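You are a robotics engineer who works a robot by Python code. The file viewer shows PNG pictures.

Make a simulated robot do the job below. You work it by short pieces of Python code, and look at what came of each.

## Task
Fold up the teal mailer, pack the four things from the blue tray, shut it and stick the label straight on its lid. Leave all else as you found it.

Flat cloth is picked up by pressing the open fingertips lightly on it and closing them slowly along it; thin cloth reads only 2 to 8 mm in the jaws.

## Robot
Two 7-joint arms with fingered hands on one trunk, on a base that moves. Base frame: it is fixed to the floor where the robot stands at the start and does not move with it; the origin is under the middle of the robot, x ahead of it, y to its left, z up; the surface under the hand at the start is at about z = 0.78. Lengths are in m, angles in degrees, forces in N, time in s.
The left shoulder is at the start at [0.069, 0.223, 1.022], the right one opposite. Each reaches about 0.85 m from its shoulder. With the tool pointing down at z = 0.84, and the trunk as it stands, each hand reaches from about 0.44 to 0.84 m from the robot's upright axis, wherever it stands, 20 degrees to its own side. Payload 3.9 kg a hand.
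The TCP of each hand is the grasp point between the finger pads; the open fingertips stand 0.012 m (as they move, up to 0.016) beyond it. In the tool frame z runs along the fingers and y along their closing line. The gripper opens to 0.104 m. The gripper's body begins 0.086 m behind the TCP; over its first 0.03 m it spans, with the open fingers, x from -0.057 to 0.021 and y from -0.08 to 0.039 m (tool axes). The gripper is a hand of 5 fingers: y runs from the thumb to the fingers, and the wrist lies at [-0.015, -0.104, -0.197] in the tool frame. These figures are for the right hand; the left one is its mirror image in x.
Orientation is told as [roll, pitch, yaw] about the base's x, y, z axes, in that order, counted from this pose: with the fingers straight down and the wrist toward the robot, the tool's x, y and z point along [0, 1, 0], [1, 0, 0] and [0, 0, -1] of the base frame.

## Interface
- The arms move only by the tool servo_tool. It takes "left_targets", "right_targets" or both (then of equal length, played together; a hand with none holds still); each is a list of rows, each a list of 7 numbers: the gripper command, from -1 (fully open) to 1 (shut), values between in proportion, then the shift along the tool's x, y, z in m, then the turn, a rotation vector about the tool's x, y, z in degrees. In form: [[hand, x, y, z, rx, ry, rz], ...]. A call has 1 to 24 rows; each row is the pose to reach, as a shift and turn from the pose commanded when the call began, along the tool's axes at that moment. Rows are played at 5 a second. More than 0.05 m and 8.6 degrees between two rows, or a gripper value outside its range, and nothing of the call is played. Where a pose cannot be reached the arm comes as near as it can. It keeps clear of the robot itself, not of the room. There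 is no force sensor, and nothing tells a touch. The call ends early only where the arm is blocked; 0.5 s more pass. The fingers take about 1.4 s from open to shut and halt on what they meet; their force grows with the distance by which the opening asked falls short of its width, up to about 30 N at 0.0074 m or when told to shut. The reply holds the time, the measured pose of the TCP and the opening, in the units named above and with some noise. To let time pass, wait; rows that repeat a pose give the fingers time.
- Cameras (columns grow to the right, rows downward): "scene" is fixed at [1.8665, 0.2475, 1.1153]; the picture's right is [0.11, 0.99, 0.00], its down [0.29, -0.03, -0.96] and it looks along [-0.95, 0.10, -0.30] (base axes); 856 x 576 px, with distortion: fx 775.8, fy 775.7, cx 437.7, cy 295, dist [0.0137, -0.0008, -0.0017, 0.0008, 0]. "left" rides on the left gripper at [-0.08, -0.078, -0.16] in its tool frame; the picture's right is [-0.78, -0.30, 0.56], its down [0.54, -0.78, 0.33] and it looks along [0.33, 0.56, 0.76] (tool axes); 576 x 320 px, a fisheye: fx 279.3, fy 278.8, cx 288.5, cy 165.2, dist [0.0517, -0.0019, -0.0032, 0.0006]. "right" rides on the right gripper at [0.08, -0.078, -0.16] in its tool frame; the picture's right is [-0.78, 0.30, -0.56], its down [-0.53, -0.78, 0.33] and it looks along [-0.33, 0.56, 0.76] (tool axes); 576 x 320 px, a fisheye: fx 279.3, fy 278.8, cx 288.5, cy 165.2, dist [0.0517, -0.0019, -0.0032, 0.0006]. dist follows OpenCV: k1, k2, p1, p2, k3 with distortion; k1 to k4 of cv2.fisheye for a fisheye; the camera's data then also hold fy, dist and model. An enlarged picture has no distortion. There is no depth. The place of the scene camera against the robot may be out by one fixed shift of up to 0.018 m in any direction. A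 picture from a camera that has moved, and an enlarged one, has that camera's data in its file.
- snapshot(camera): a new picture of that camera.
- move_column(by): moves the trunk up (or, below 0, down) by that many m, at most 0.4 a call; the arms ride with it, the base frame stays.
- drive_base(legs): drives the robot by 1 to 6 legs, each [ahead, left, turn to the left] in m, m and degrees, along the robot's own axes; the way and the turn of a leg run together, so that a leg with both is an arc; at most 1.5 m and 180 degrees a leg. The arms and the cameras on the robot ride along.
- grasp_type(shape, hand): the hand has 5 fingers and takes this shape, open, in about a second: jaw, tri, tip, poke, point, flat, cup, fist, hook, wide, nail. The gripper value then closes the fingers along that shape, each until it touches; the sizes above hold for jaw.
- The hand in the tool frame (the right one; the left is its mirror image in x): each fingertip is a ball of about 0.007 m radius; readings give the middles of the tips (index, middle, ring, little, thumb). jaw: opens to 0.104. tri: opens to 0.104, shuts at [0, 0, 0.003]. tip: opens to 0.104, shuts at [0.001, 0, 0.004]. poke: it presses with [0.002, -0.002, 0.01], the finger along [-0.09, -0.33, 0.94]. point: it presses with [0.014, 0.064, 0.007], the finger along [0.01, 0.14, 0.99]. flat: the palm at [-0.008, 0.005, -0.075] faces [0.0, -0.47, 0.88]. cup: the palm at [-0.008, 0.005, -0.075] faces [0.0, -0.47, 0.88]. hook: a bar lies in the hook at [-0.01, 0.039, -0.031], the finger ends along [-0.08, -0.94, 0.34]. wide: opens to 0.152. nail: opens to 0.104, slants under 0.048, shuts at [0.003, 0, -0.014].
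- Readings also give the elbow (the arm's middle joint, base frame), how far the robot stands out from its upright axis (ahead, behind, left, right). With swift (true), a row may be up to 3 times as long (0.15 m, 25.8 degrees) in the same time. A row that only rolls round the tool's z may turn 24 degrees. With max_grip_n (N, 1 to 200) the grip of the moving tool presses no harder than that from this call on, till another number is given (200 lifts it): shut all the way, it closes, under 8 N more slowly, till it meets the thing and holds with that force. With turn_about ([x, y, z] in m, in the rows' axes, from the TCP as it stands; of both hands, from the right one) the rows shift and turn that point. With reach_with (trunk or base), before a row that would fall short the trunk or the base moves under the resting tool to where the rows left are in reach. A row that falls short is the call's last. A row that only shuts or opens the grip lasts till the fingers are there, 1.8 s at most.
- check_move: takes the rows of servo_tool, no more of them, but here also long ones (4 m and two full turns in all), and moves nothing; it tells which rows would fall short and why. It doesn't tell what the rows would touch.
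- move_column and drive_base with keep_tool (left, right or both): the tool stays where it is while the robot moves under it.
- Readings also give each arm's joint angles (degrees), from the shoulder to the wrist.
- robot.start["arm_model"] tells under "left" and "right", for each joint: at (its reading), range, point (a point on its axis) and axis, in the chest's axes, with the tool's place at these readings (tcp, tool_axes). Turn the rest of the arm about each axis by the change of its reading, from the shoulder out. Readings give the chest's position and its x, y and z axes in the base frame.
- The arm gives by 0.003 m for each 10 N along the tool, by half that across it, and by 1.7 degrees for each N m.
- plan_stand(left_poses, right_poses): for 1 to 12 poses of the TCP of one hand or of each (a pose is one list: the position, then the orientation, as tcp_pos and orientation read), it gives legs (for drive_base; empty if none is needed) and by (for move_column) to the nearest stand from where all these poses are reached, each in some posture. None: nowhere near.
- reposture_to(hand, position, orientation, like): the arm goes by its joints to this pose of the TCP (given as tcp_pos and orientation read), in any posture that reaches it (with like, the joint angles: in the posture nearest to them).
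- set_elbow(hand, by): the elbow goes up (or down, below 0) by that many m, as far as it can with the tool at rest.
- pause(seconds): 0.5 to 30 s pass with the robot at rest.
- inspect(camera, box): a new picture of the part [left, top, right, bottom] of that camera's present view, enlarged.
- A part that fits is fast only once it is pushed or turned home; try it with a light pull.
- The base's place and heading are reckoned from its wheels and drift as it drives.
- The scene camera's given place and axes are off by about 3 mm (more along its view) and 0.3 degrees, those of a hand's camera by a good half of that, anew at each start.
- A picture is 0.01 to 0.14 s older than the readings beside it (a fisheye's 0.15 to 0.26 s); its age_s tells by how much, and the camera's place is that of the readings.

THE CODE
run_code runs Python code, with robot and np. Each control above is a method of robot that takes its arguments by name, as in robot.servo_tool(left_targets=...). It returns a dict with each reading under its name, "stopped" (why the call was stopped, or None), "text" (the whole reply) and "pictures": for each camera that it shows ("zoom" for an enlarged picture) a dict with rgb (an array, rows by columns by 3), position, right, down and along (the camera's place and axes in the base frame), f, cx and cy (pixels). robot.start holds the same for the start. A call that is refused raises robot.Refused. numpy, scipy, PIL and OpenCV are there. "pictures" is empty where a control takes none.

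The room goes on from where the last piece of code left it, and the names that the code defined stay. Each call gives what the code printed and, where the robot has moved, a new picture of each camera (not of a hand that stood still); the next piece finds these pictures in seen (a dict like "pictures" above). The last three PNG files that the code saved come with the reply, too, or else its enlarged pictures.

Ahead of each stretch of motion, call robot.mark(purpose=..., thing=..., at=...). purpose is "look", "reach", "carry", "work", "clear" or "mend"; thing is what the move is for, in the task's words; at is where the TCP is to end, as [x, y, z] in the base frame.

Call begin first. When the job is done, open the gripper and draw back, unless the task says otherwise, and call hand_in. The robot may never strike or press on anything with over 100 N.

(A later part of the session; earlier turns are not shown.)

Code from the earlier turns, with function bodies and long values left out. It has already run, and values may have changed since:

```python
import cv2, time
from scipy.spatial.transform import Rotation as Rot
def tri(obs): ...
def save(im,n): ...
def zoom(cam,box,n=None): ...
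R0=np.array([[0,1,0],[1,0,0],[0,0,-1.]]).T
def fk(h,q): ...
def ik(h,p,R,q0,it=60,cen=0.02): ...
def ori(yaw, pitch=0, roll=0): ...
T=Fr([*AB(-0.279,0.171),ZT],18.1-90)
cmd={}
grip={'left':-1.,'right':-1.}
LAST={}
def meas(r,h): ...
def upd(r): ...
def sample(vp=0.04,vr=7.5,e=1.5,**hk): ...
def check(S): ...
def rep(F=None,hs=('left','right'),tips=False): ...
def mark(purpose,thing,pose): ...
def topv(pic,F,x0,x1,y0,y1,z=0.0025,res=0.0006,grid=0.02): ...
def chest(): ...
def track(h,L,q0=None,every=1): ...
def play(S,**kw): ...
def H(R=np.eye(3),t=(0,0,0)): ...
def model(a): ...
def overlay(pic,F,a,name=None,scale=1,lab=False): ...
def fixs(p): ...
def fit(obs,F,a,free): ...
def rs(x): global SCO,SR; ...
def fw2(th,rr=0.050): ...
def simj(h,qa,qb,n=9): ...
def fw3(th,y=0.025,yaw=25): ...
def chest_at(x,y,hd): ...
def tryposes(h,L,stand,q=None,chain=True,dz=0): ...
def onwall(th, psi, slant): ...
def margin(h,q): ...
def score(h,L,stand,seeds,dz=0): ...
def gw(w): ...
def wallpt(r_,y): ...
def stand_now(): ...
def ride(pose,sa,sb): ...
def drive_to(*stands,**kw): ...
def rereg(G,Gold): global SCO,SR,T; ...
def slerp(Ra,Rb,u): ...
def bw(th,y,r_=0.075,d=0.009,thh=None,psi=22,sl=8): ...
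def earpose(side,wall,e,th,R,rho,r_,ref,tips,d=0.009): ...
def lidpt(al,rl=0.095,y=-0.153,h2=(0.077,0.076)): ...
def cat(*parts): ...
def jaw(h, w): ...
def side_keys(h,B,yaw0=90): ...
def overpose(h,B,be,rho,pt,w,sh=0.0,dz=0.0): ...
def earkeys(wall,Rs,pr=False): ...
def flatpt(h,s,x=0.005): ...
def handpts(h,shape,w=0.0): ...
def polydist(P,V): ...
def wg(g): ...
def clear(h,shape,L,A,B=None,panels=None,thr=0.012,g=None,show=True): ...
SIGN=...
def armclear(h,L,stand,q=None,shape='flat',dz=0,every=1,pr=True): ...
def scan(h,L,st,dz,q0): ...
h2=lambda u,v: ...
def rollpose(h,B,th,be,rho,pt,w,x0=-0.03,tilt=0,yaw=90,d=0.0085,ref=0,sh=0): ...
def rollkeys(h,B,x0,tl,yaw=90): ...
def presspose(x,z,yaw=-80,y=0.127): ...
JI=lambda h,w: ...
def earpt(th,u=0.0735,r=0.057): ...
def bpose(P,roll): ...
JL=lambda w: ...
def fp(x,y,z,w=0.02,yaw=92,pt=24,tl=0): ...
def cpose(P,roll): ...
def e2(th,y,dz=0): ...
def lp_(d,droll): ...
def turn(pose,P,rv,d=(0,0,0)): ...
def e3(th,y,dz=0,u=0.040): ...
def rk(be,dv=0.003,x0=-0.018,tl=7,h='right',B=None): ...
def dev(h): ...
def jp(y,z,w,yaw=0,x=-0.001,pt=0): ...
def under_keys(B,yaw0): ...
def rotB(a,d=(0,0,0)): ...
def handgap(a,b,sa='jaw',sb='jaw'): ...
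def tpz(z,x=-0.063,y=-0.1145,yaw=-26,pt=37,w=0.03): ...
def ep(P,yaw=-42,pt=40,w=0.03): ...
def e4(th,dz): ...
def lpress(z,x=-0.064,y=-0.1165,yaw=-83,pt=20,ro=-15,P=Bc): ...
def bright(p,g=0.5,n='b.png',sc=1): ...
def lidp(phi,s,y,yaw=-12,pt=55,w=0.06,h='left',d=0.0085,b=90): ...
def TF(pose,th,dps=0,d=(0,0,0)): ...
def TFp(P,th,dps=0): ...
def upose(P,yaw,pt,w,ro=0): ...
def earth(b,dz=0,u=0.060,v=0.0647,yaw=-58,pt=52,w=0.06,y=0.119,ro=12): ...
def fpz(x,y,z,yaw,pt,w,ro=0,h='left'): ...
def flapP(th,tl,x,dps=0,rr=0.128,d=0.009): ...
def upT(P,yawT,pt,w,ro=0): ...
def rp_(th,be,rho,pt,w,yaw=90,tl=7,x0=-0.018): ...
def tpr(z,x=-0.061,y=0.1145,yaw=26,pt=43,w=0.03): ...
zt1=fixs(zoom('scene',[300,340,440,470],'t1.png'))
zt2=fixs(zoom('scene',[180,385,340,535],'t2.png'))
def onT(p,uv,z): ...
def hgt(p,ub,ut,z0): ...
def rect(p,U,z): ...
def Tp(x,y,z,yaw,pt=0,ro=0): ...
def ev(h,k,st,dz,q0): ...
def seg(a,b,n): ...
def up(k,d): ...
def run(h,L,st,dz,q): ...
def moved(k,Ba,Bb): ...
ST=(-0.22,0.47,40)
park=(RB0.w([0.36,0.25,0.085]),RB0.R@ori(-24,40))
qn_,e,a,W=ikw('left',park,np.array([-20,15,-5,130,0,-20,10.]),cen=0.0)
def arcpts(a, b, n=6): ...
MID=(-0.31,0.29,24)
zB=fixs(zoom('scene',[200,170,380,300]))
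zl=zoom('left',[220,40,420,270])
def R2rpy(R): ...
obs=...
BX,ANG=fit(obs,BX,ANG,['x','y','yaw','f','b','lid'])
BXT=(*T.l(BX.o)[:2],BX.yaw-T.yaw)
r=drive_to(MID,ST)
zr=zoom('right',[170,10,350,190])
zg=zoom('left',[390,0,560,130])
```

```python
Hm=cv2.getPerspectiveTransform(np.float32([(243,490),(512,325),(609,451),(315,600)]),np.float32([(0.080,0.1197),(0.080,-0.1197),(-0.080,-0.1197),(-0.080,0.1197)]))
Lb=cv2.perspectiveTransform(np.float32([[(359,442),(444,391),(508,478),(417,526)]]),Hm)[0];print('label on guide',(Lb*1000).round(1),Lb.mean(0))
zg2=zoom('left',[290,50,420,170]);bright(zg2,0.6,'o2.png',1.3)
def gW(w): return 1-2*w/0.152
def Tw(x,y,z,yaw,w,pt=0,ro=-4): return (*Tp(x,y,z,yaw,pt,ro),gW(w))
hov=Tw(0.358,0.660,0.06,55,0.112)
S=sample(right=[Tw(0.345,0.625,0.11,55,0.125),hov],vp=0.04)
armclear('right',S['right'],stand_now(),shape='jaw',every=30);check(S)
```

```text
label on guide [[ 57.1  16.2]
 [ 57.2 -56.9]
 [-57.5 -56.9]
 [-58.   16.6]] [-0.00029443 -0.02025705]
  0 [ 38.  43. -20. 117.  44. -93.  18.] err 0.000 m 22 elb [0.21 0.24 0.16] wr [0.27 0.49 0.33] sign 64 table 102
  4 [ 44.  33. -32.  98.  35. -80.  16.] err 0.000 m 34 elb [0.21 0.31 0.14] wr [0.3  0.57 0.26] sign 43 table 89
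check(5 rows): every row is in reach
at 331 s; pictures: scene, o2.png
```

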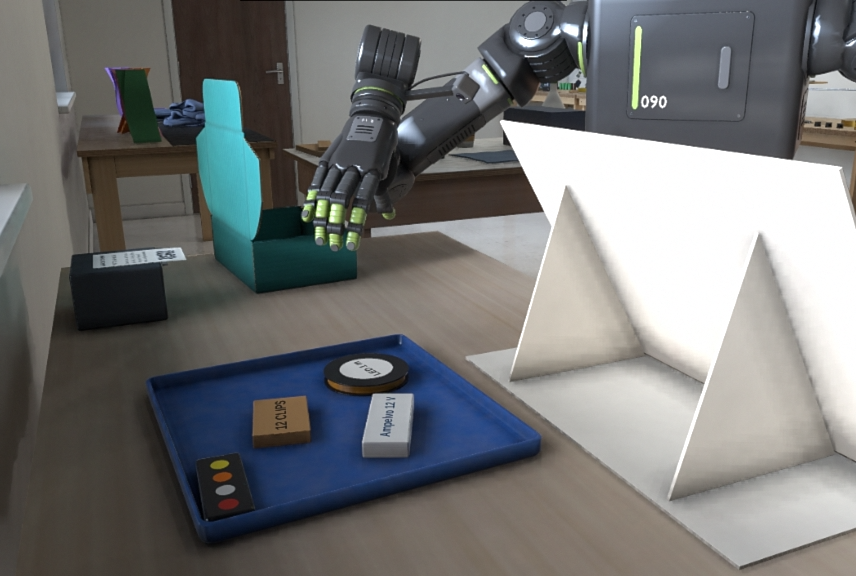

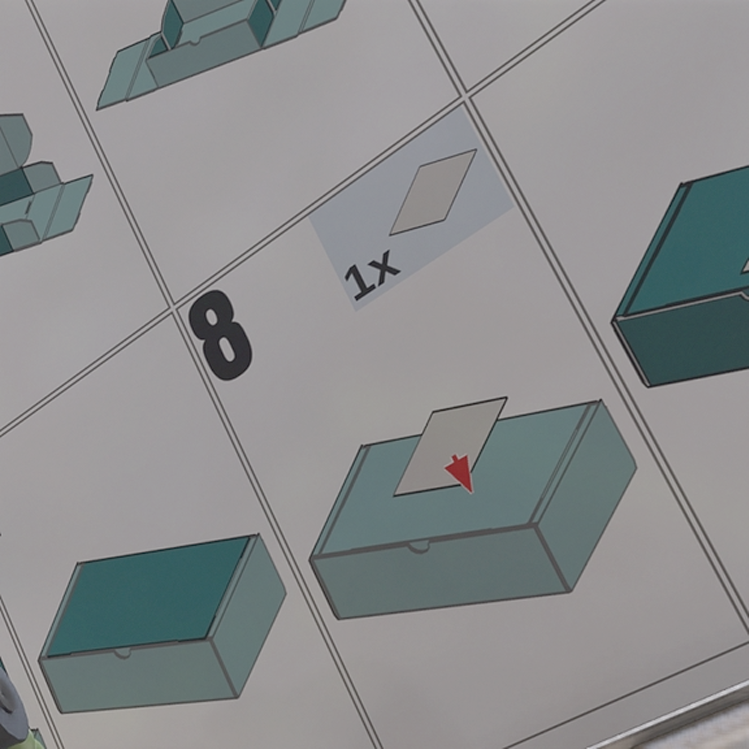

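```python
def nullz(h,q,dz):
    q=np.array(q,float);P0,Q0,pts,axs=fk(h,q);Cc,Rc=chest();z0=(Rc@pts[3])[2]
    for i in range(200):
        P,Q,pts,axs=fk(h,q);z=(Rc@pts[3])[2]
        if abs(z-z0-dz)<0.002: break
        J=np.vstack([np.cross(axs,P-pts).T,0.3*axs.T]);n=np.linalg.svd(J)[2][-1]
        s=np.sign(((Rc@fk(h,q+n*0.5)[2][3])[2]-z)*(z0+dz-z));q=ik(h,P0,Q0,q+n*s*0.8,it=12,cen=0)[0]
    return q
def armsim(h,L,q=None,A=None,B=None,every=4,st=None,shape='jaw',wf=wg,dz=0):
    B=B or BX;A=A or ANG;M=model(A);Cc,Rc=chest_at(*(st or stand_now()));Cc=Cc+[0,0,dz];q=np.array(LAST[h+'_joint angles']) if q is None else q
    sg=bx=tb=9;mm=99;er=0;jump=0
    for i,k in enumerate(L):
        q1,e,a,pts=ik(h,Rc.T@(k[0]-Cc),Rc.T@k[1],q,it=30,cen=0.02);jump=max(jump,np.abs(q1-q).max());q=q1;Ww=Cc+pts@Rc.T;W=T.l(Ww)
        u=np.linspace(0,1,10)[:,None];Pa=np.vstack([Ww[3]*(1-u)+Ww[5]*u,Ww[1]*(1-u)+Ww[3]*u]);ra=np.r_[np.linspace(0.06,0.045,10),np.full(10,0.06)]
        P,r,nm=handpts(h,shape,wf(k[2]) if len(k)>2 else 0.05);P=k[0]+P@k[1].T
        s=min((polydist(T.l(np.vstack([P,Pa])),V)-np.r_[r,ra]).min() for V in SIGN)
        b=min((polydist(B.l(Pa),V)-ra).min() for n_,V in M.items() if n_ in('f','b','sl','sr','lid','tuck','dl','dr'))
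        Pt=T.l(Pa);t=(Pt[:,2]-ra)[(Pt[:,0]>-0.05)&(Pt[:,1]>-0.05)];t=t.min() if len(t) else 9
        sg=min(sg,s);bx=min(bx,b);tb=min(tb,t);mm=min(mm,margin(h,q));er=max(er,e)
        if every and (i%every==0 or i==len(L)-1): print('  ',i,q.round(0).astype(int),'m%d'%margin(h,q),'elb',W[3].round(2),'wr',W[5].round(2),'sign%d box%d'%(s*1000,b*1000))
    print(' =>',h,'rows',len(L),'margin %d err %.3f sign %d box %d table %d jump %d'%(mm,er,sg*1000,bx*1000,tb*1000,jump));return q
wW=lambda g:0.152*(1-g)/2
def Bw(x,y,z,w,yaw=0,pt=0,ro=-2): return (BX.w([x,y,z]),BX.R@ori(yaw,pt,ro),gW(w))
def cyc(pk,pl,w):
    return cat(dict(right=[up(pk,0.045),pk]),dict(right=[up(pk,0.05),Tw(0.40,0.50,0.115,40,w,0,-2),Bw(0.0,0.17,0.118,w,10),up(pl,0.095),pl],vp=0.04))
S=cyc(Tw(0.3615,0.668,0.009,62,0.11,0,-2),Bw(0,-0.055,0.009,0.09),0.09)
for d in (0,0.08,0.15):
    q=nullz('right',LAST['right_joint angles'],d) if d else None;print(d);armsim('right',S['right'],q,wf=wW,every=5)
```

```text
0
   0 [ 39  42 -20 116  44 -92  17] m23 elb [0.21 0.25 0.16] wr [0.27 0.49 0.32] sign60 box32
   5 [ 41  32 -32  90  39 -70   5] m44 elb [0.2  0.31 0.13] wr [0.32 0.57 0.21] sign76 box23
   10 [ 42  45 -24 104  44 -83  19] m31 elb [0.22 0.24 0.17] wr [0.32 0.49 0.3 ] sign84 box43
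   15 [-11  72  18 129  50 -78  46] m15 elb [0.15 0.07 0.25] wr [0.26 0.34 0.32] sign191 box125
   20 [-35  43  65 125  54 -85  15] m19 elb [-0.    0.04  0.17] wr [0.24 0.16 0.31] sign359 box139
   25 [-33  34  63 111  49 -74   1] m33 elb [-0.04  0.07  0.13] wr [0.25 0.09 0.23] sign359 box106
   26 [-31  32  61 109  48 -71  -1] m34 elb [-0.04  0.07  0.13] wr [0.25 0.09 0.21] sign359 box87
 => right rows 27 margin 9 err 0.000 sign 31 box 23 table 65 jump 21
0.08
   0 [ 50  55 -40 116  52 -80  28] m27 elb [0.24 0.21 0.22] wr [0.27 0.49 0.32] sign60 box89
   5 [ 50  40 -49  90  46 -62  15] m52 elb [0.23 0.28 0.18] wr [0.32 0.57 0.21] sign76 box41
   10 [ 52  55 -42 104  51 -74  28] m39 elb [0.24 0.21 0.23] wr [0.32 0.49 0.3 ] sign84 box84
   15 [ 29  97 -36 129  54 -58  63] m15 elb [0.16 0.06 0.38] wr [0.26 0.34 0.32] sign191 box125
   20 [ 33 130 -71 125  49 -18  73] m16 elb [0.05 0.05 0.52] wr [0.24 0.16 0.31] sign359 box139
   25 [ 52 120 -96 111  38 -15  73] m26 elb [0.05 0.02 0.45] wr [0.25 0.09 0.23] sign359 box109
   26 [  58  118 -102  109   33  -16   75] m29 elb [0.06 0.01 0.43] wr [0.25 0.09 0.21] sign359 box87
 => right rows 27 margin 9 err 0.000 sign 31 box 41 table 115 jump 12
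0.15
   0 [ 72  63 -69 116  57 -68  37] m27 elb [0.25 0.19 0.3 ] wr [0.27 0.49 0.32] sign60 box99
   5 [ 65  46 -73  90  53 -52  25] m53 elb [0.26 0.28 0.24] wr [0.32 0.57 0.21] sign76 box75
   10 [ 70  62 -68 104  57 -64  36] m39 elb [0.25 0.2  0.29] wr [0.32 0.49 0.3 ] sign84 box80
   15 [ 63  94 -67 129  53 -62  60] m15 elb [0.16 0.06 0.36] wr [0.26 0.34 0.32] sign191 box125
   20 [ 57 126 -81 125  62 -32  51] m19 elb [0.02 0.01 0.46] wr [0.24 0.16 0.31] sign359 box139
   25 [  64  121 -102  111   50  -20   56] m25 elb [0.03 0.   0.42] wr [0.25 0.09 0.23] sign359 box109
   26 [  69  119 -107  109   44  -20   60] m27 elb [0.04 0.   0.41] wr [0.25 0.09 0.21] sign359 box87
 => right rows 27 margin 9 err 0.000 sign 31 box 75 table 161 jump 13
at 331 s; pictures: none, as the robot has not moved
```

```python
zr_a=zr
mark('reach','LED reel',T.w([0.3615,0.668,0.01]))
r=upd(robot.set_elbow(hand='right',by=0.08))
hov=Tw(0.3615,0.665,0.04,62,0.11,0,-2)
S=sample(right=[Tw(0.350,0.615,0.075,59,0.125,0,-3),hov],vp=0.035)
armsim('right',S['right'],wf=wW)
if check(S):
    play(S);rep(T,['right'],tips=True);print(LAST['right_fingertips'])
    zr=zoom('right',[190,40,400,300]);save(cv2.resize(zr['rgb'],None,fx=1.6,fy=1.6,interpolation=cv2.INTER_CUBIC),'o1.png')
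    save(topv(zr,T,0.29,0.59,0.60,0.90,z=0.015,res=0.0004),'o3.png')
```

```text
0 [ 48  57 -38 118  52 -78  29] m26 elb [0.23 0.19 0.23] wr [0.27 0.48 0.32] sign72 box92
   4 [ 51  42 -46  95  48 -68  16] m47 elb [0.23 0.27 0.19] wr [0.32 0.56 0.24] sign57 box51
   5 [ 52  41 -47  93  48 -66  15] m48 elb [0.23 0.28 0.19] wr [0.32 0.57 0.24] sign61 box49
 => right rows 6 margin 26 err 0.000 sign 52 box 49 table 125 jump 5
check(6 rows): every row is in reach
right t 333.7 tcp [360.2 667.9  38.6] dev mm [-1.3  2.9 -1.4] deg 0.6 w 0.1107 q [ 50  40 -45  93  48 -67  14] elb [0.23 0.29 0.18]
   tips [[383.5, 725.3, 38.2], [398.9, 718.6, 38.2], [412.8, 711.4, 41.0], [425.5, 701.9, 61.3], [330.0, 611.6, 38.3]]
[[0.0058, 0.0616, 0.0003], [-0.011, 0.0628, 0.0009], [-0.0267, 0.0628, -0.0015], [-0.043, 0.0603, -0.0213], [0.0008, -0.0639, 0.0002]]
at 334 s; pictures: scene, right, o1.png, o3.png
```

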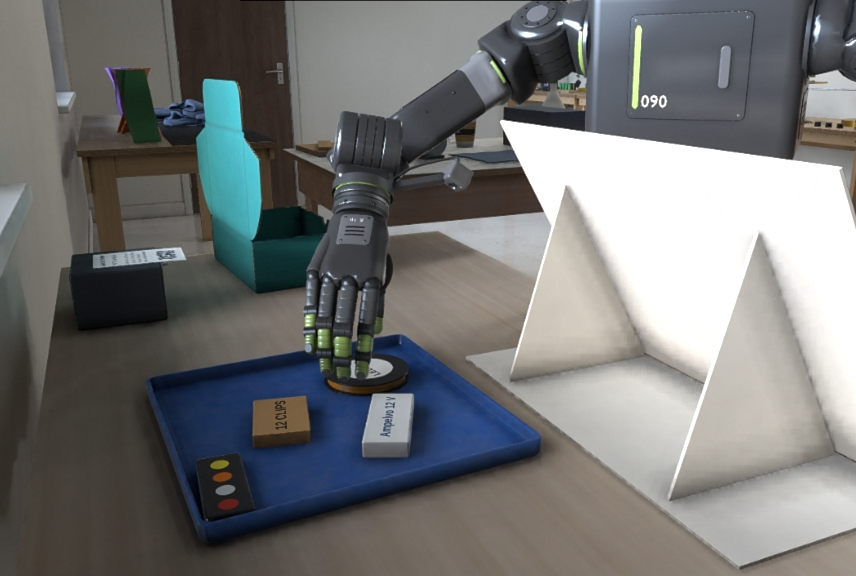

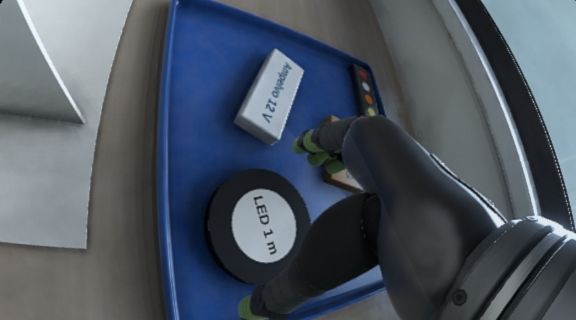

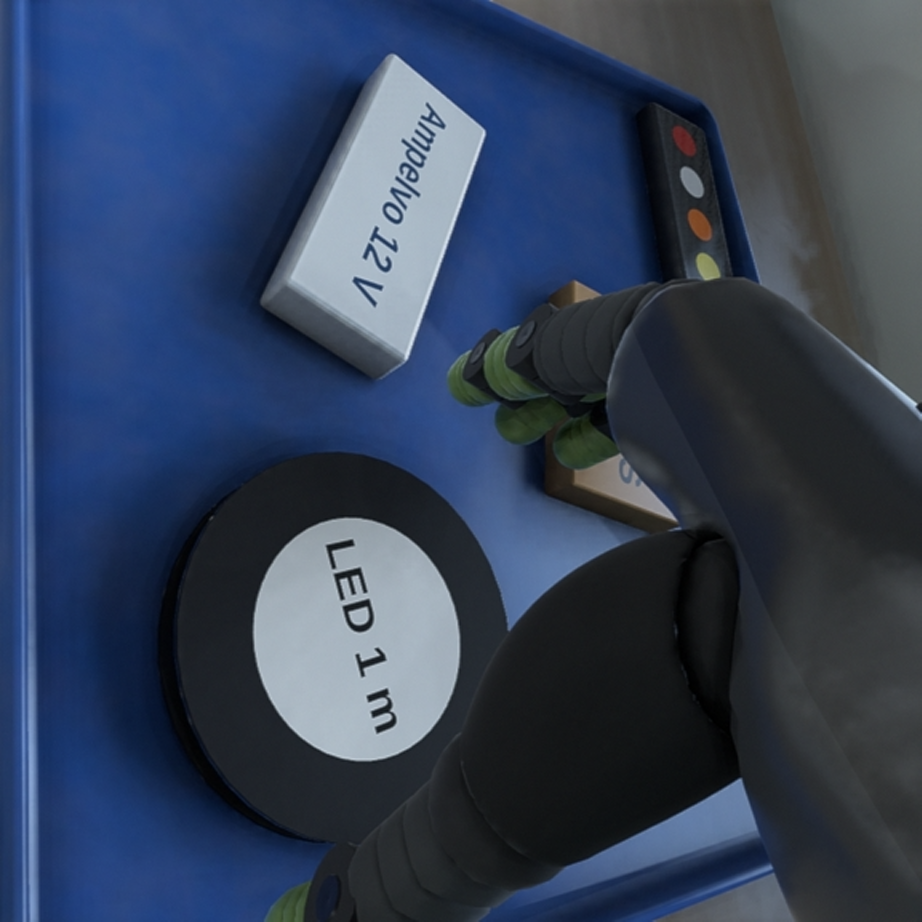

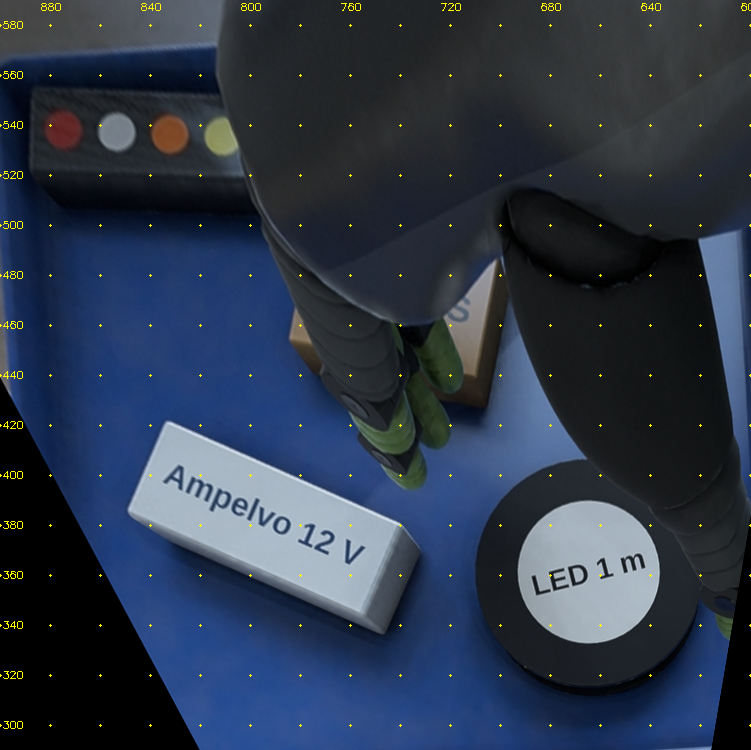

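```python
u=lambda x,y:((x+0.5)/1.6-0.5,(y+0.5)/1.6-0.5)
print(T.l(zr_a['position']),T.l(zr['position']))
for nm,a,b,c in (('reel L',(352,601),(327,545),(zt1,(468,152))),('reel m',(408,756),(377,731),None),('white far',(375,138),(391,54),(zt1,(604,449))),('white far2',(480,216),(487,132),(zt1,(393,449))),('white near',(412,440),(405,361),(zt1,(439,237))),('white near bot',(388,464),(375,379),None),('white near bot2',(267,392),(261,303),None),
               ('brown',(583,368),(575,281),(zt2,(618,173))),('brown bot',(565,576),(545,494),None),('red',(709,219),(684,141),(zt2,(307,456))),('white b',(719,263),(692,181),(zt2,(295,401))),('orange',(729,310),(700,224),(zt2,(283,352)))):
    X,e=tri([(zr_a,u(*a)),(zr,u(*b))]);s='%s %s %s'%(nm,T.l(X).round(4),e)
    if c: X,e=tri([(zr_a,u(*a)),(zr,u(*b)),c]);s+=' | %s %s'%(T.l(X).round(4),e)
    print(s)
```

```text
[0.19938357 0.54835784 0.2832    ] [0.24837701 0.63770996 0.1956    ]
reel L [0.3461 0.6825 0.0268] [0.0003, 0.0003] | [0.3536 0.6863 0.0162] [0.0022, 0.0017, 0.0027]
reel m [0.357  0.6423 0.025 ] [0.0, 0.0]
white far [0.3826 0.8458 0.0176] [0.0003, 0.0003] | [0.3811 0.8421 0.0207] [0.0009, 0.0005, 0.0012]
white far2 [0.405  0.8138 0.0333] [0.0003, 0.0003] | [0.4176 0.8273 0.0206] [0.0019, 0.0004, 0.0022]
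white near [0.3682 0.7301 0.0319] [0.0004, 0.0004] | [0.3779 0.7374 0.02  ] [0.002, 0.0013, 0.0026]
white near bot [0.3686 0.731  0.0175] [0.0005, 0.0005]
white near bot2 [0.3344 0.7439 0.0199] [0.0001, 0.0001]
brown [0.4379 0.7723 0.0298] [0.0001, 0.0001] | [0.4522 0.7829 0.0172] [0.0022, 0.0005, 0.0019]
brown bot [0.4255 0.7049 0.0169] [0.0003, 0.0003]
red [0.5182 0.8584 0.0275] [0.0002, 0.0002] | [0.536  0.8732 0.016 ] [0.0023, 0.0004, 0.0019]
white b [0.5191 0.8402 0.0267] [0.0001, 0.0001] | [0.5352 0.8525 0.0163] [0.0022, 0.0003, 0.0019]
orange [0.5203 0.8214 0.0253] [0.0, 0.0] | [0.5347 0.8316 0.016 ] [0.002, 0.0004, 0.0017]
at 334 s; pictures: none, as the robot has not moved
```

```python
pk=Tw(0.3625,0.6625,0.0163,62,0.104,0,-2)
S=sample(right=[pk],vp=0.012);S['right']+=[(pk[0],pk[1],gW(0.07))]
play(S,max_grip_n=12);rep(T,['right'],tips=True)
zt=fixs(zoom('scene',[290,310,440,420]))
```

```text
right t 336.5 tcp [362.1 664.   15.6] dev mm [-0.4  1.5 -0.7] deg 0.5 w 0.0837 q [ 48  40 -45  91  46 -64  13] elb [0.23 0.28 0.17]
   tips [[380.3, 711.6, 11.6], [395.6, 702.9, 12.5], [407.0, 691.3, 16.3], [420.7, 684.9, 30.5], [340.0, 621.7, 12.9]]
at 337 s; pictures: scene, right, 655_zoom.png
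```

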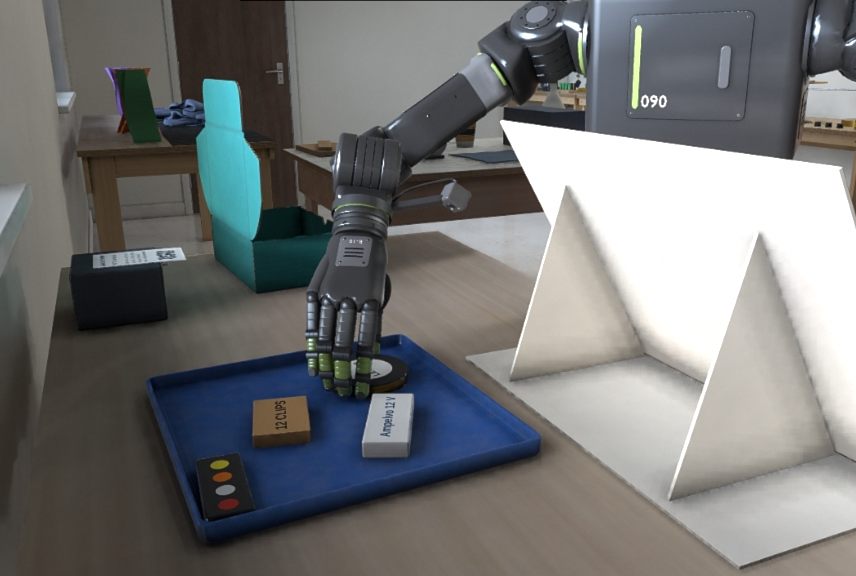

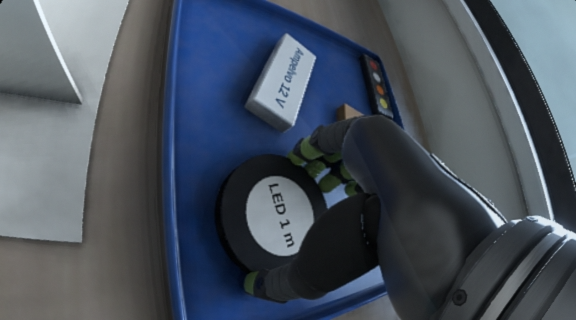

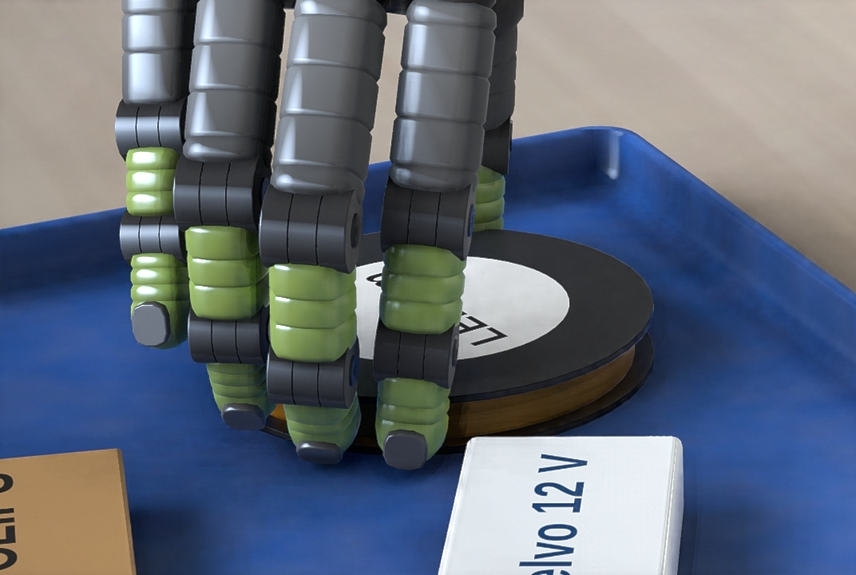

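```python
g=gW(0.07)
def G(k,g): return (k[0],k[1],g)
K=[G(up(pk,0.03),g),G(Tw(0.375,0.60,0.085,55,0.09,0,-2),g),G(Tw(0.36,0.45,0.118,35,0.09,0,-2),g),G(Bw(-0.02,0.15,0.12,0.09,12),g),G(Bw(-0.002,-0.035,0.112,0.09,0),g)]
S=sample(right=K,vp=0.04)
armsim('right',S['right'],wf=lambda g:0.09);clear('right','jaw',[(k[0],k[1],gw(0.09)) for k in S['right']],ANG,thr=0.015)
if check(S):
    mark('carry','LED reel',BX.w([0,-0.055,0.015]))
    play(S);rep(BX,['right'],tips=True)
    zr=zoom('right',[130,30,430,320]);overlay(zr,BX,ANG,'o1.png',1.6)
```

```text
0 [ 50  40 -45  92  47 -67  14] m48 elb [0.23 0.28 0.18] wr [0.32 0.57 0.23] sign64 box45
   4 [ 43  62 -36 113  52 -74  31] m31 elb [0.22 0.17 0.23] wr [0.3  0.45 0.3 ] sign105 box99
   8 [ 22 107 -36 132  53 -48  68] m11 elb [0.14 0.06 0.43] wr [0.24 0.32 0.32] sign207 box135
   12 [ 34 130 -69 132  43 -25  80] m11 elb [0.05 0.05 0.52] wr [0.21 0.19 0.32] sign334 box159
   15 [ 30 132 -76 118  47 -10  77] m15 elb [0.05 0.06 0.54] wr [0.24 0.11 0.31] sign360 box139
 => right rows 16 margin 6 err 0.000 sign 54 box 45 table 120 jump 14
  8 ['dl-fing 5']
  9 ['dl-fing 14']
  15 ['lid-fing 14']
check(16 rows): every row is in reach
right t 341.0 tcp [  2.7 -31.9 109. ] dev mm [ 4.7  3.1 -3. ] deg 0.3 w 0.0818 q [ 30 131 -76 117  49 -10  75] elb [0.05 0.06 0.53]
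   tips [[53.3, -25.9, 104.9], [52.7, -43.4, 105.9], [47.8, -58.9, 109.7], [48.5, -74.0, 123.9], [-45.6, -32.0, 106.0]]
at 341 s; pictures: scene, right, o1.png
```

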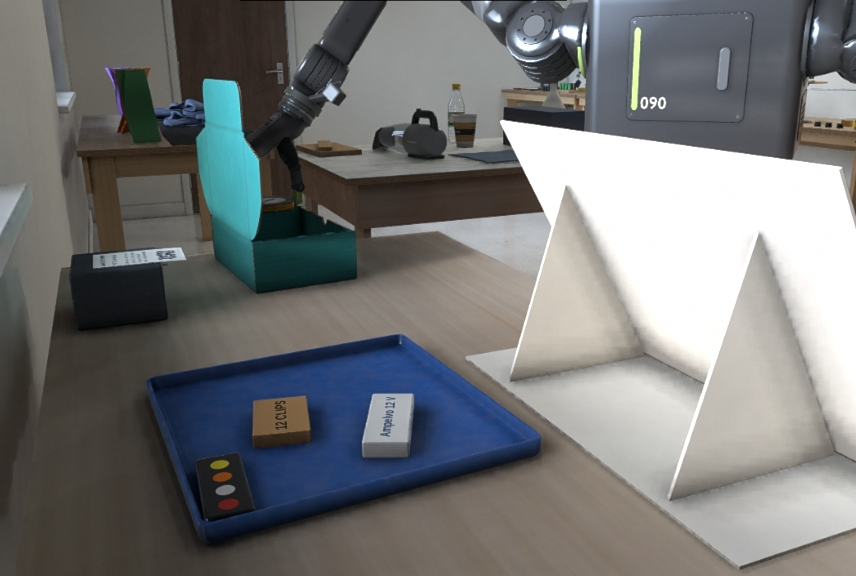

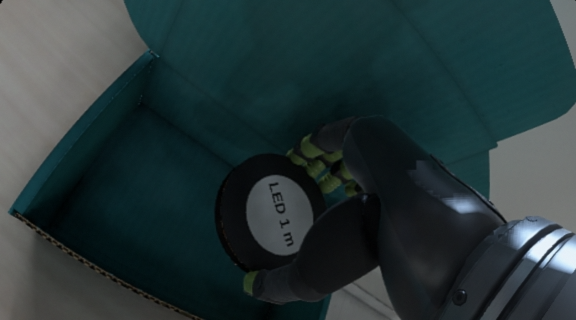

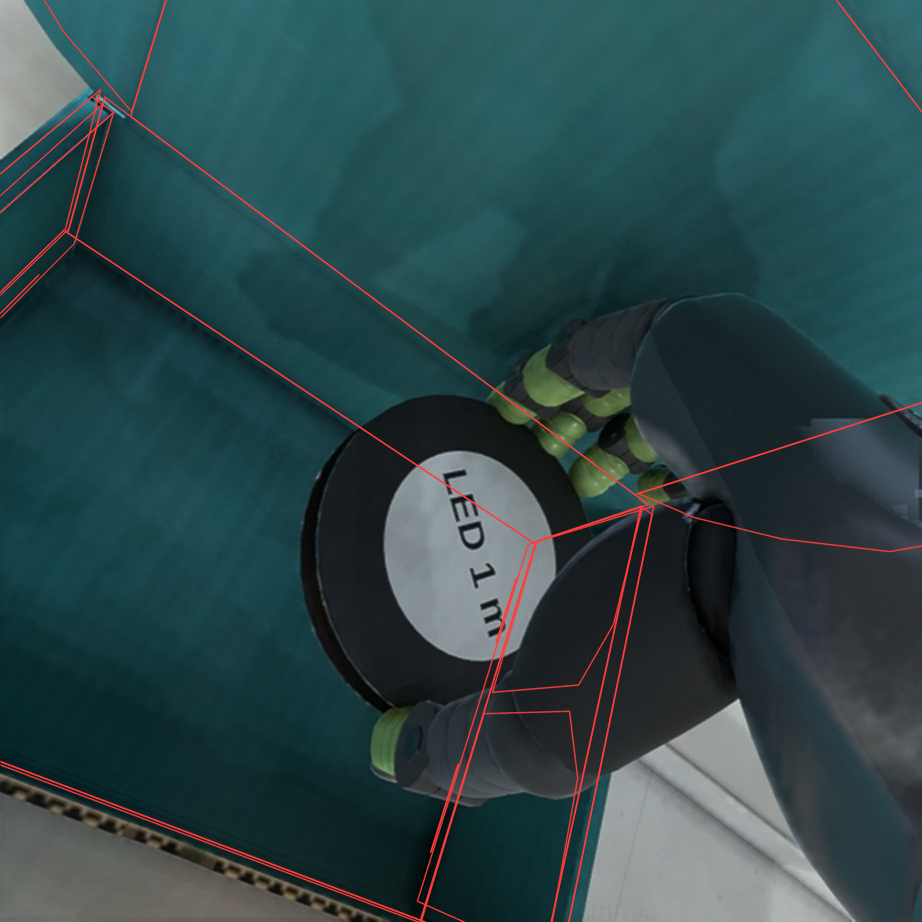

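```python
z1=zoom('right',[0,30,200,240]);im=bright(z1,0.55,'x.png');overlay(dict(z1,rgb=im),BX,ANG,'o1.png',1.6);save(cv2.resize(im,None,fx=1.6,fy=1.6,interpolation=cv2.INTER_CUBIC),'o2.png')
z2=fixs(zoom('scene',[200,170,380,300]));overlay(z2,BX,ANG,'o3.png')
```

```text
at 341 s; pictures: o1.png, o2.png, o3.png
```

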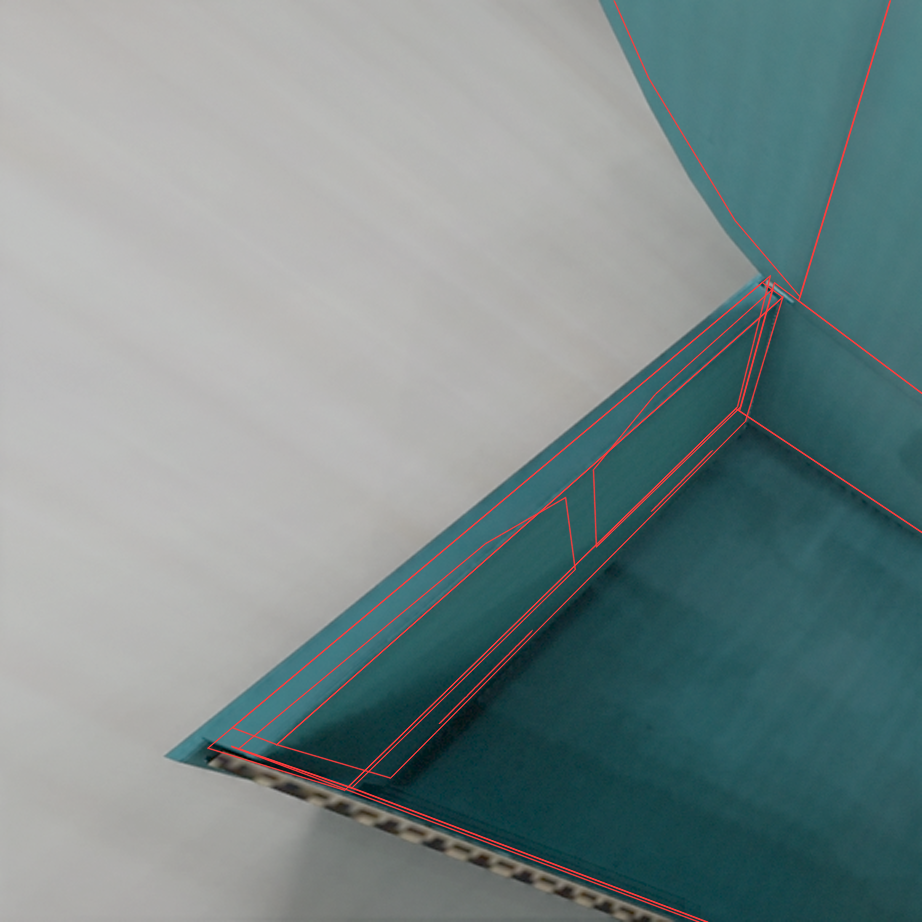

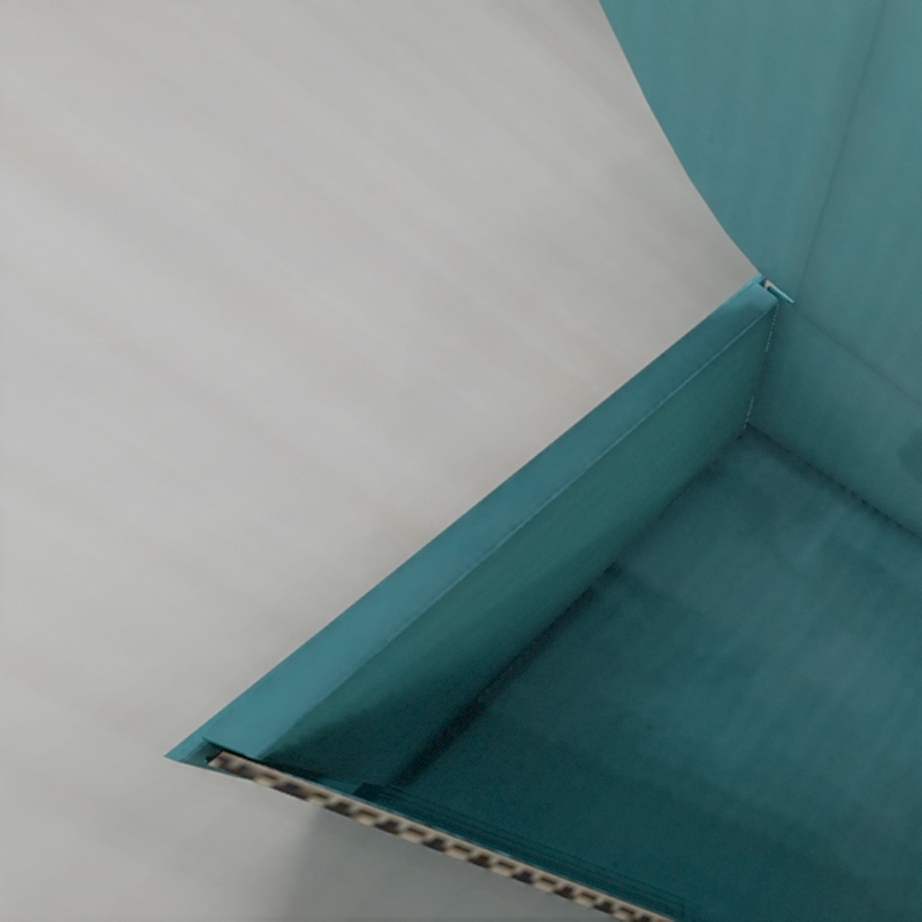

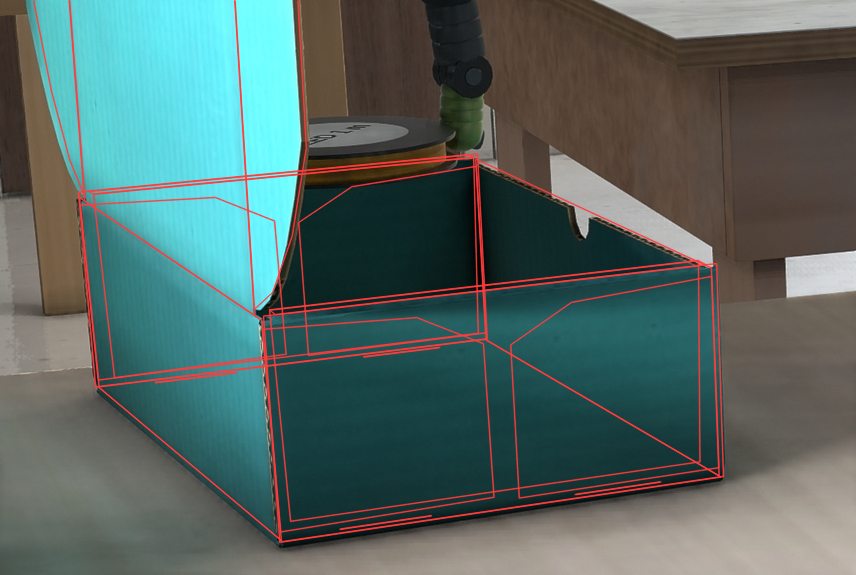

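```python
obs=[(z1,u(213,760),'f',1),(z1,u(172,755),'sl',2),(z1,u(766,286),'b',2),(z1,u(650,912),'f',(1,2)),(zr,u(607,790),'sr',(1,2))]
BR,_=fit(obs,BX,ANG,['x','y','yaw'])
rep(BR,['right'])
off=(meas(LAST,'right')[0]-cmd['right'][0])
def Bw(x,y,z,w,yaw=0,pt=0,ro=-2): return (BR.w([x,y,z])-off,BR.R@ori(yaw,pt,ro),gW(w))
pl=G(Bw(-0.002,-0.049,0.0147,0.09),g)
S=sample(right=[G(Bw(-0.002,-0.047,0.08,0.09),g),pl],vp=0.025)
cl=clear('right','jaw',[(k[0]+off,k[1],gw(0.1)) for k in S['right']],ANG,B=BR,thr=0.007)
armsim('right',S['right'],wf=lambda g:0.09,every=0)
if check(S):
    play(S);rep(BR,['right'],tips=True)
```

```text
fit {'x': -1.7, 'y': -0.4, 'yaw': 0.1} -> {} T [0.3428 0.1639] 6.8 res [ 0.6 -0.2  1.6  1.4  1.1 -0.2  0.4 -3.3]
right t 341.0 tcp [  4.3 -31.6 109. ] dev mm [ 4.7  3.1 -3. ] deg 0.3 w 0.0818 q [ 30 131 -76 117  49 -10  75] elb [0.05 0.06 0.53]
  4 ['base-fing 2', 'f-thumb 6']
 => right rows 5 margin 16 err 0.000 sign 360 box 98 table 170 jump 6
check(5 rows): every row is in reach
right t 342.4 tcp [ -3.4 -48.8  14.4] dev mm [ 3.3  3.2 -3.3] deg 0.2 w 0.0822 q [  56  119 -100  111   31  -16   78] elb [0.06 0.01 0.43]
   tips [[47.2, -42.9, 10.4], [46.7, -60.5, 11.4], [41.7, -76.0, 15.2], [42.3, -91.0, 29.4], [-51.7, -48.8, 11.3]]
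at 342 s; pictures: scene, right
```

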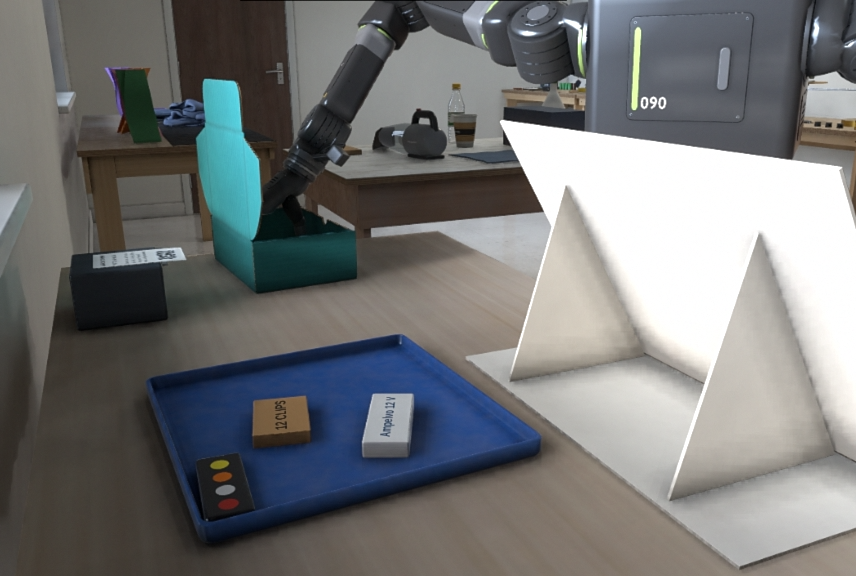

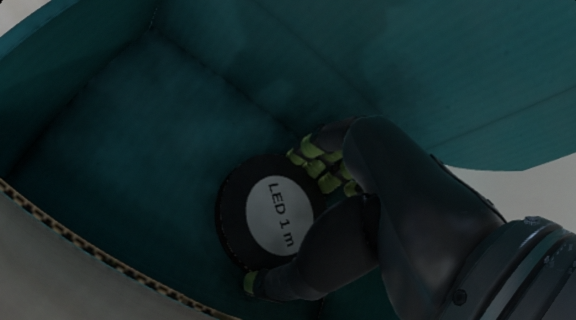

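```python
offT=T.R@np.array([-0.0008,0.002,-0.001])
def Tw(x,y,z,yaw,w,pt=0,ro=-2): k=Tp(x,y,z,yaw,pt,ro);return (k[0]-offT,k[1],gW(w))
def jw(L,w=None): return [(k[0]+off*0.7,k[1],gw(min(0.104,w or wW(k[2])))) for k in L]
def back(y0,w): return [Bw(-0.002,y0,0.06,w),Bw(-0.008,y0+0.02,0.108,w),Bw(-0.035,0.15,0.115,w,10),Tw(0.35,0.46,0.11,35,w)]
pk=Tw(0.380-0.0027,0.790+0.0012,0.0165,66.3,0.116)
K=back(-0.049,0.098)+[Tw(0.375,0.64,0.065,58,0.11),Tw(0.378,0.775,0.05,66,0.116),pk]
S=cat(dict(right=[G(pl,gW(0.098))]),dict(right=K[:-1],vp=0.045),dict(right=K[-1:],vp=0.014))
cl=clear('right','jaw',jw(S['right']),ANG,B=BR,thr=0.008);armsim('right',S['right'],wf=wW,every=6)
if check(S) and not any('dl' in x or 'lid' in x for c in cl for x in c):
    mark('clear','LED reel',K[1]);n=7
    play(dict(right=S['right'][:n]));mark('reach','white power supply',pk)
    play(dict(right=S['right'][n:]+[G(pk,gW(0.08))]),max_grip_n=12);rep(T,['right'],tips=True)
    zt=fixs(zoom('scene',[310,350,470,480]))
```

```text
0 ['base-fing 2', 'rr-fing 8', 'ir-fing 8']
  1 ['base-fing 2', 'f-thumb 6', 'rr-fing 8', 'ir-fing 8']
  2 ['base-fing 2', 'f-thumb 5', 'rr-fing 8', 'ir-fing 8']
  3 ['f-thumb 7']
   0 [ 54 120 -99 112  32 -16  78] m27 elb [0.05 0.01 0.44] wr [0.24 0.09 0.22] sign360 box98
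   6 [ 36 133 -77 125  47 -16  74] m13 elb [0.03 0.05 0.53] wr [0.22 0.14 0.31] sign360 box159
   12 [ 34  97 -41 132  52 -58  63] m11 elb [0.16 0.06 0.38] wr [0.24 0.35 0.31] sign186 box141
   18 [ 53  46 -46  96  50 -69  19] m45 elb [0.24 0.26 0.2 ] wr [0.33 0.54 0.26] sign64 box64
   24 [ 64  22 -53  65  49 -61   5] m38 elb [0.23 0.4  0.2 ] wr [0.34 0.68 0.23] sign80 box122
   26 [ 63  20 -54  61  49 -59   4] m35 elb [0.22 0.41 0.2 ] wr [0.34 0.69 0.22] sign80 box127
 => right rows 27 margin 2 err 0.000 sign 63 box 62 table 137 jump 11
check(27 rows): every row is in reach
right t 351.8 tcp [378.7 792.1  16.7] dev mm [ 0.6  2.9 -0.8] deg 0.5 w 0.0944 q [ 63  20 -52  61  48 -59   3] elb [0.22 0.42 0.2 ]
   tips [[393.5, 844.4, 12.0], [410.5, 836.7, 12.1], [423.4, 825.1, 17.3], [436.9, 820.4, 32.2], [355.8, 737.9, 14.7]]
at 352 s; pictures: scene, right, 669_zoom.png
```

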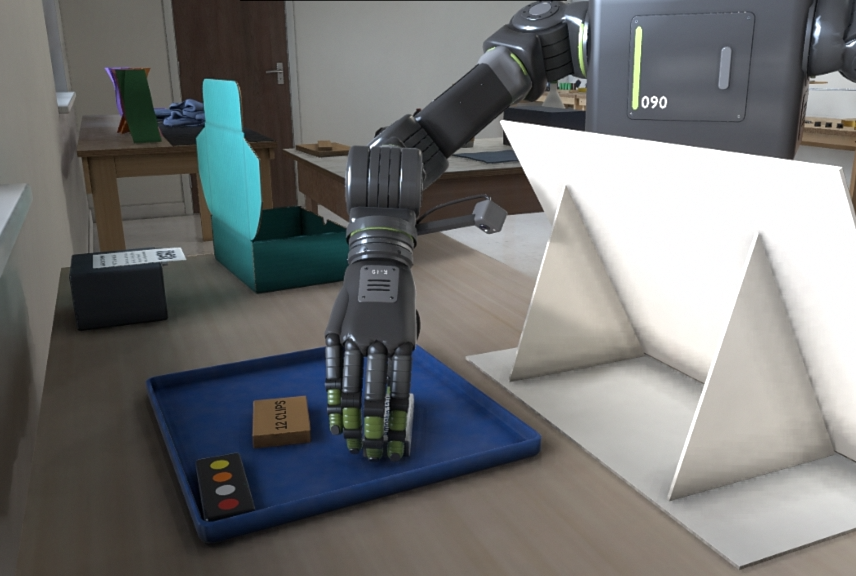

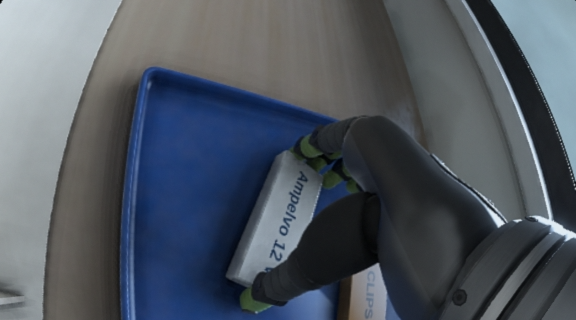

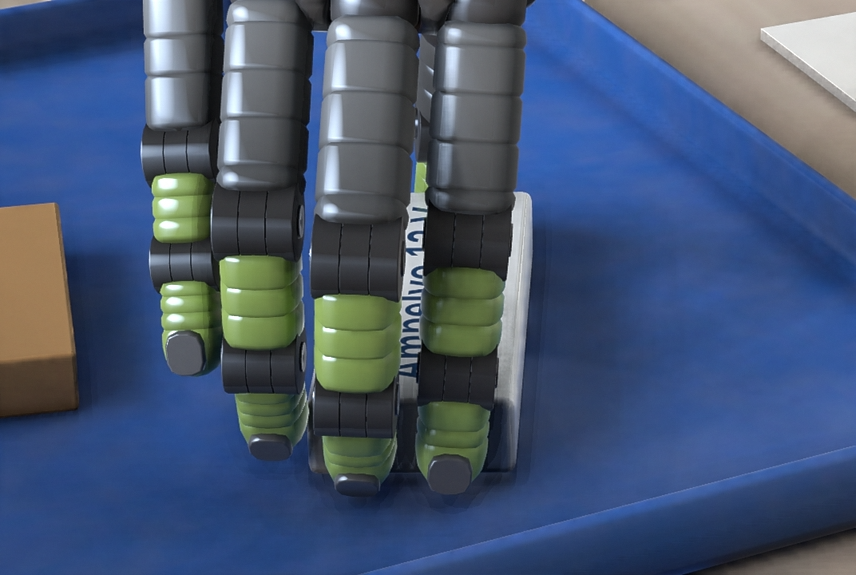

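```python
off=BR.R@np.array([0.0035,0.003,-0.0032])
g=gW(0.08)
pl=G(Bw(0.001,0.076,0.0156,0.1),g)
K=[G(up(pk,0.03),g),G(Tw(0.385,0.66,0.07,58,0.1),g),G(Tw(0.365,0.47,0.115,35,0.1),g),G(Bw(-0.028,0.19,0.118,0.1,10),g),G(Bw(-0.004,0.095,0.108,0.1,1),g),G(Bw(0.001,0.077,0.06,0.1),g),pl]
S=cat(dict(right=K[:-1],vp=0.042),dict(right=K[-1:],vp=0.018))
cl=clear('right','jaw',jw(S['right'],0.1),ANG,B=BR,thr=0.008);armsim('right',S['right'],wf=lambda g:0.1,every=0)
print([ (BR.l(k[0])*1000).round().tolist() for k in S['right'][-9:]])
if check(S) and not any('dl' in x for c in cl for x in c):
    mark('carry','white power supply',pl)
    play(S);rep(BR,['right'],tips=True)
```

```text
22 ['base-fing 3']
 => right rows 23 margin 2 err 0.000 sign 65 box 67 table 141 jump 11
[[-30.0, 163.0, 121.0], [-18.0, 122.0, 117.0], [-8.0, 93.0, 111.0], [-4.0, 78.0, 83.0], [-3.0, 74.0, 63.0], [-3.0, 74.0, 56.0], [-3.0, 73.0, 41.0], [-3.0, 73.0, 26.0], [-3.0, 73.0, 19.0]]
check(23 rows): every row is in reach
right t 356.8 tcp [-1.  73.7 17.3] dev mm [ 1.5  0.7 -1.5] deg 0.2 w 0.092 q [ 40 110 -80 125  23 -38  96] elb [0.11 0.04 0.43]
   tips [[52.1, 80.1, 13.3], [52.6, 62.3, 12.9], [47.1, 45.8, 17.9], [48.0, 31.5, 32.8], [-59.4, 73.9, 15.0]]
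at 357 s; pictures: scene, right
```

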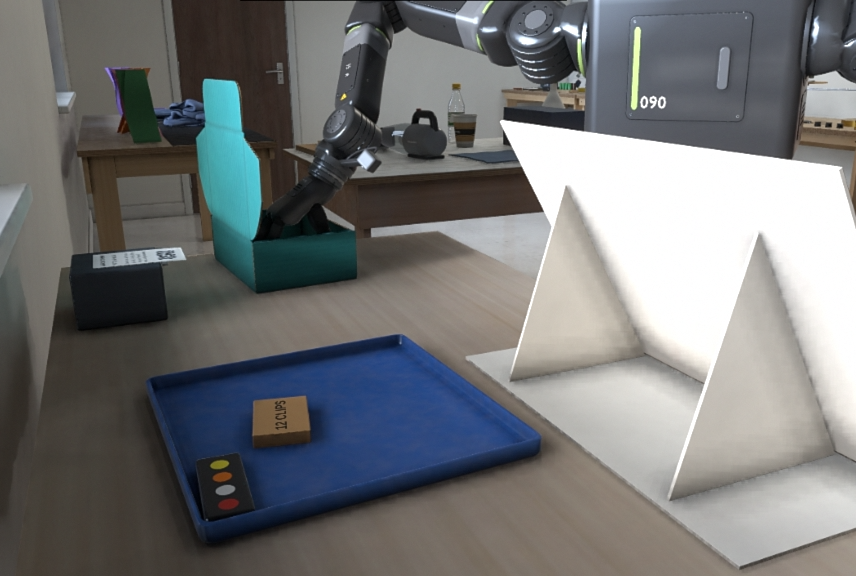

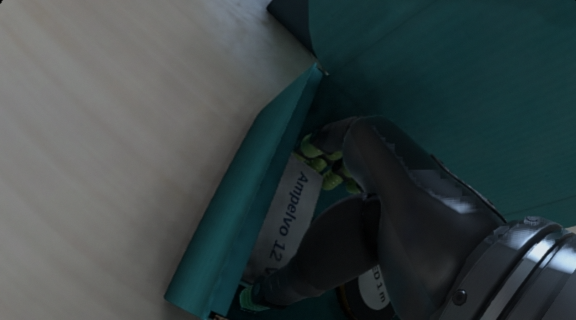

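```python
off=BR.R@np.array([0.0018,0.001,-0.002])
pl2=G(Bw(0.0015,0.0755,0.0155,0.1),g)
offT=T.R@np.array([0.0005,0.0028,-0.0008])
pk=Tw(0.470-0.003,0.742+0.0006,0.0168,78.6,0.092,0,-5)
K=[Bw(0.0005,0.076,0.06,0.106),Bw(-0.008,0.09,0.106,0.104),Bw(-0.035,0.19,0.113,0.1,12),Tw(0.37,0.47,0.105,38,0.096),Tw(0.445,0.66,0.065,68,0.092,0,-4),Tw(0.465,0.733,0.048,78,0.092,0,-5),pk]
S=cat(dict(right=[pl2],vp=0.01),dict(right=[G(pl2,gW(0.107))]),dict(right=K[:-1],vp=0.045),dict(right=K[-1:],vp=0.014))
cl=clear('right','jaw',jw(S['right']),ANG,B=BR,thr=0.006);armsim('right',S['right'],wf=wW,every=8)
if check(S) and not any('dl' in x or 'lid' in x for c in cl for x in c):
    mark('clear','white power supply',K[1]);n=7
    play(dict(right=S['right'][:n]))
    zi=zoom('right',[60,60,380,320],'o1.png')
    mark('reach','box of clips',pk)
    play(dict(right=S['right'][n:]+[G(pk,gW(0.055))]),max_grip_n=12);rep(T,['right'],tips=True)
    zt=fixs(zoom('scene',[200,370,360,500],'o2.png'))
```

```text
0 ['base-fing 3']
  1 ['base-fing 3']
  2 ['base-fing 3']
  3 ['base-fing 3']
   0 [ 40 110 -80 125  23 -39  96] m18 elb [0.11 0.03 0.42] wr [0.23 0.22 0.22] sign323 box96
   8 [ 37 112 -54 142  45 -52  81] m2 elb [0.11 0.04 0.45] wr [0.19 0.3  0.31] sign228 box177
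   16 [ 58  43 -45  81  58 -65  -1] m49 elb [0.25 0.28 0.21] wr [0.39 0.54 0.27] sign119 box54
   23 [ 69  20 -48  38  67 -56 -36] m19 elb [0.23 0.42 0.23] wr [0.44 0.64 0.22] sign136 box115
 => right rows 24 margin 2 err 0.002 sign 115 box 54 table 154 jump 14
check(24 rows): every row is in reach
right t 364.3 tcp [465.1 742.9  15.2] dev mm [-1.4  3.1 -2.4] deg 0.5 w 0.0701 q [ 68  20 -47  38  66 -56 -37] elb [0.23 0.42 0.23]
   tips [[467.6, 787.8, 11.0], [484.8, 784.6, 11.9], [500.6, 780.2, 17.5], [513.2, 775.1, 31.2], [456.4, 703.2, 11.7]]
at 364 s; pictures: scene, right, o1.png, o2.png
```

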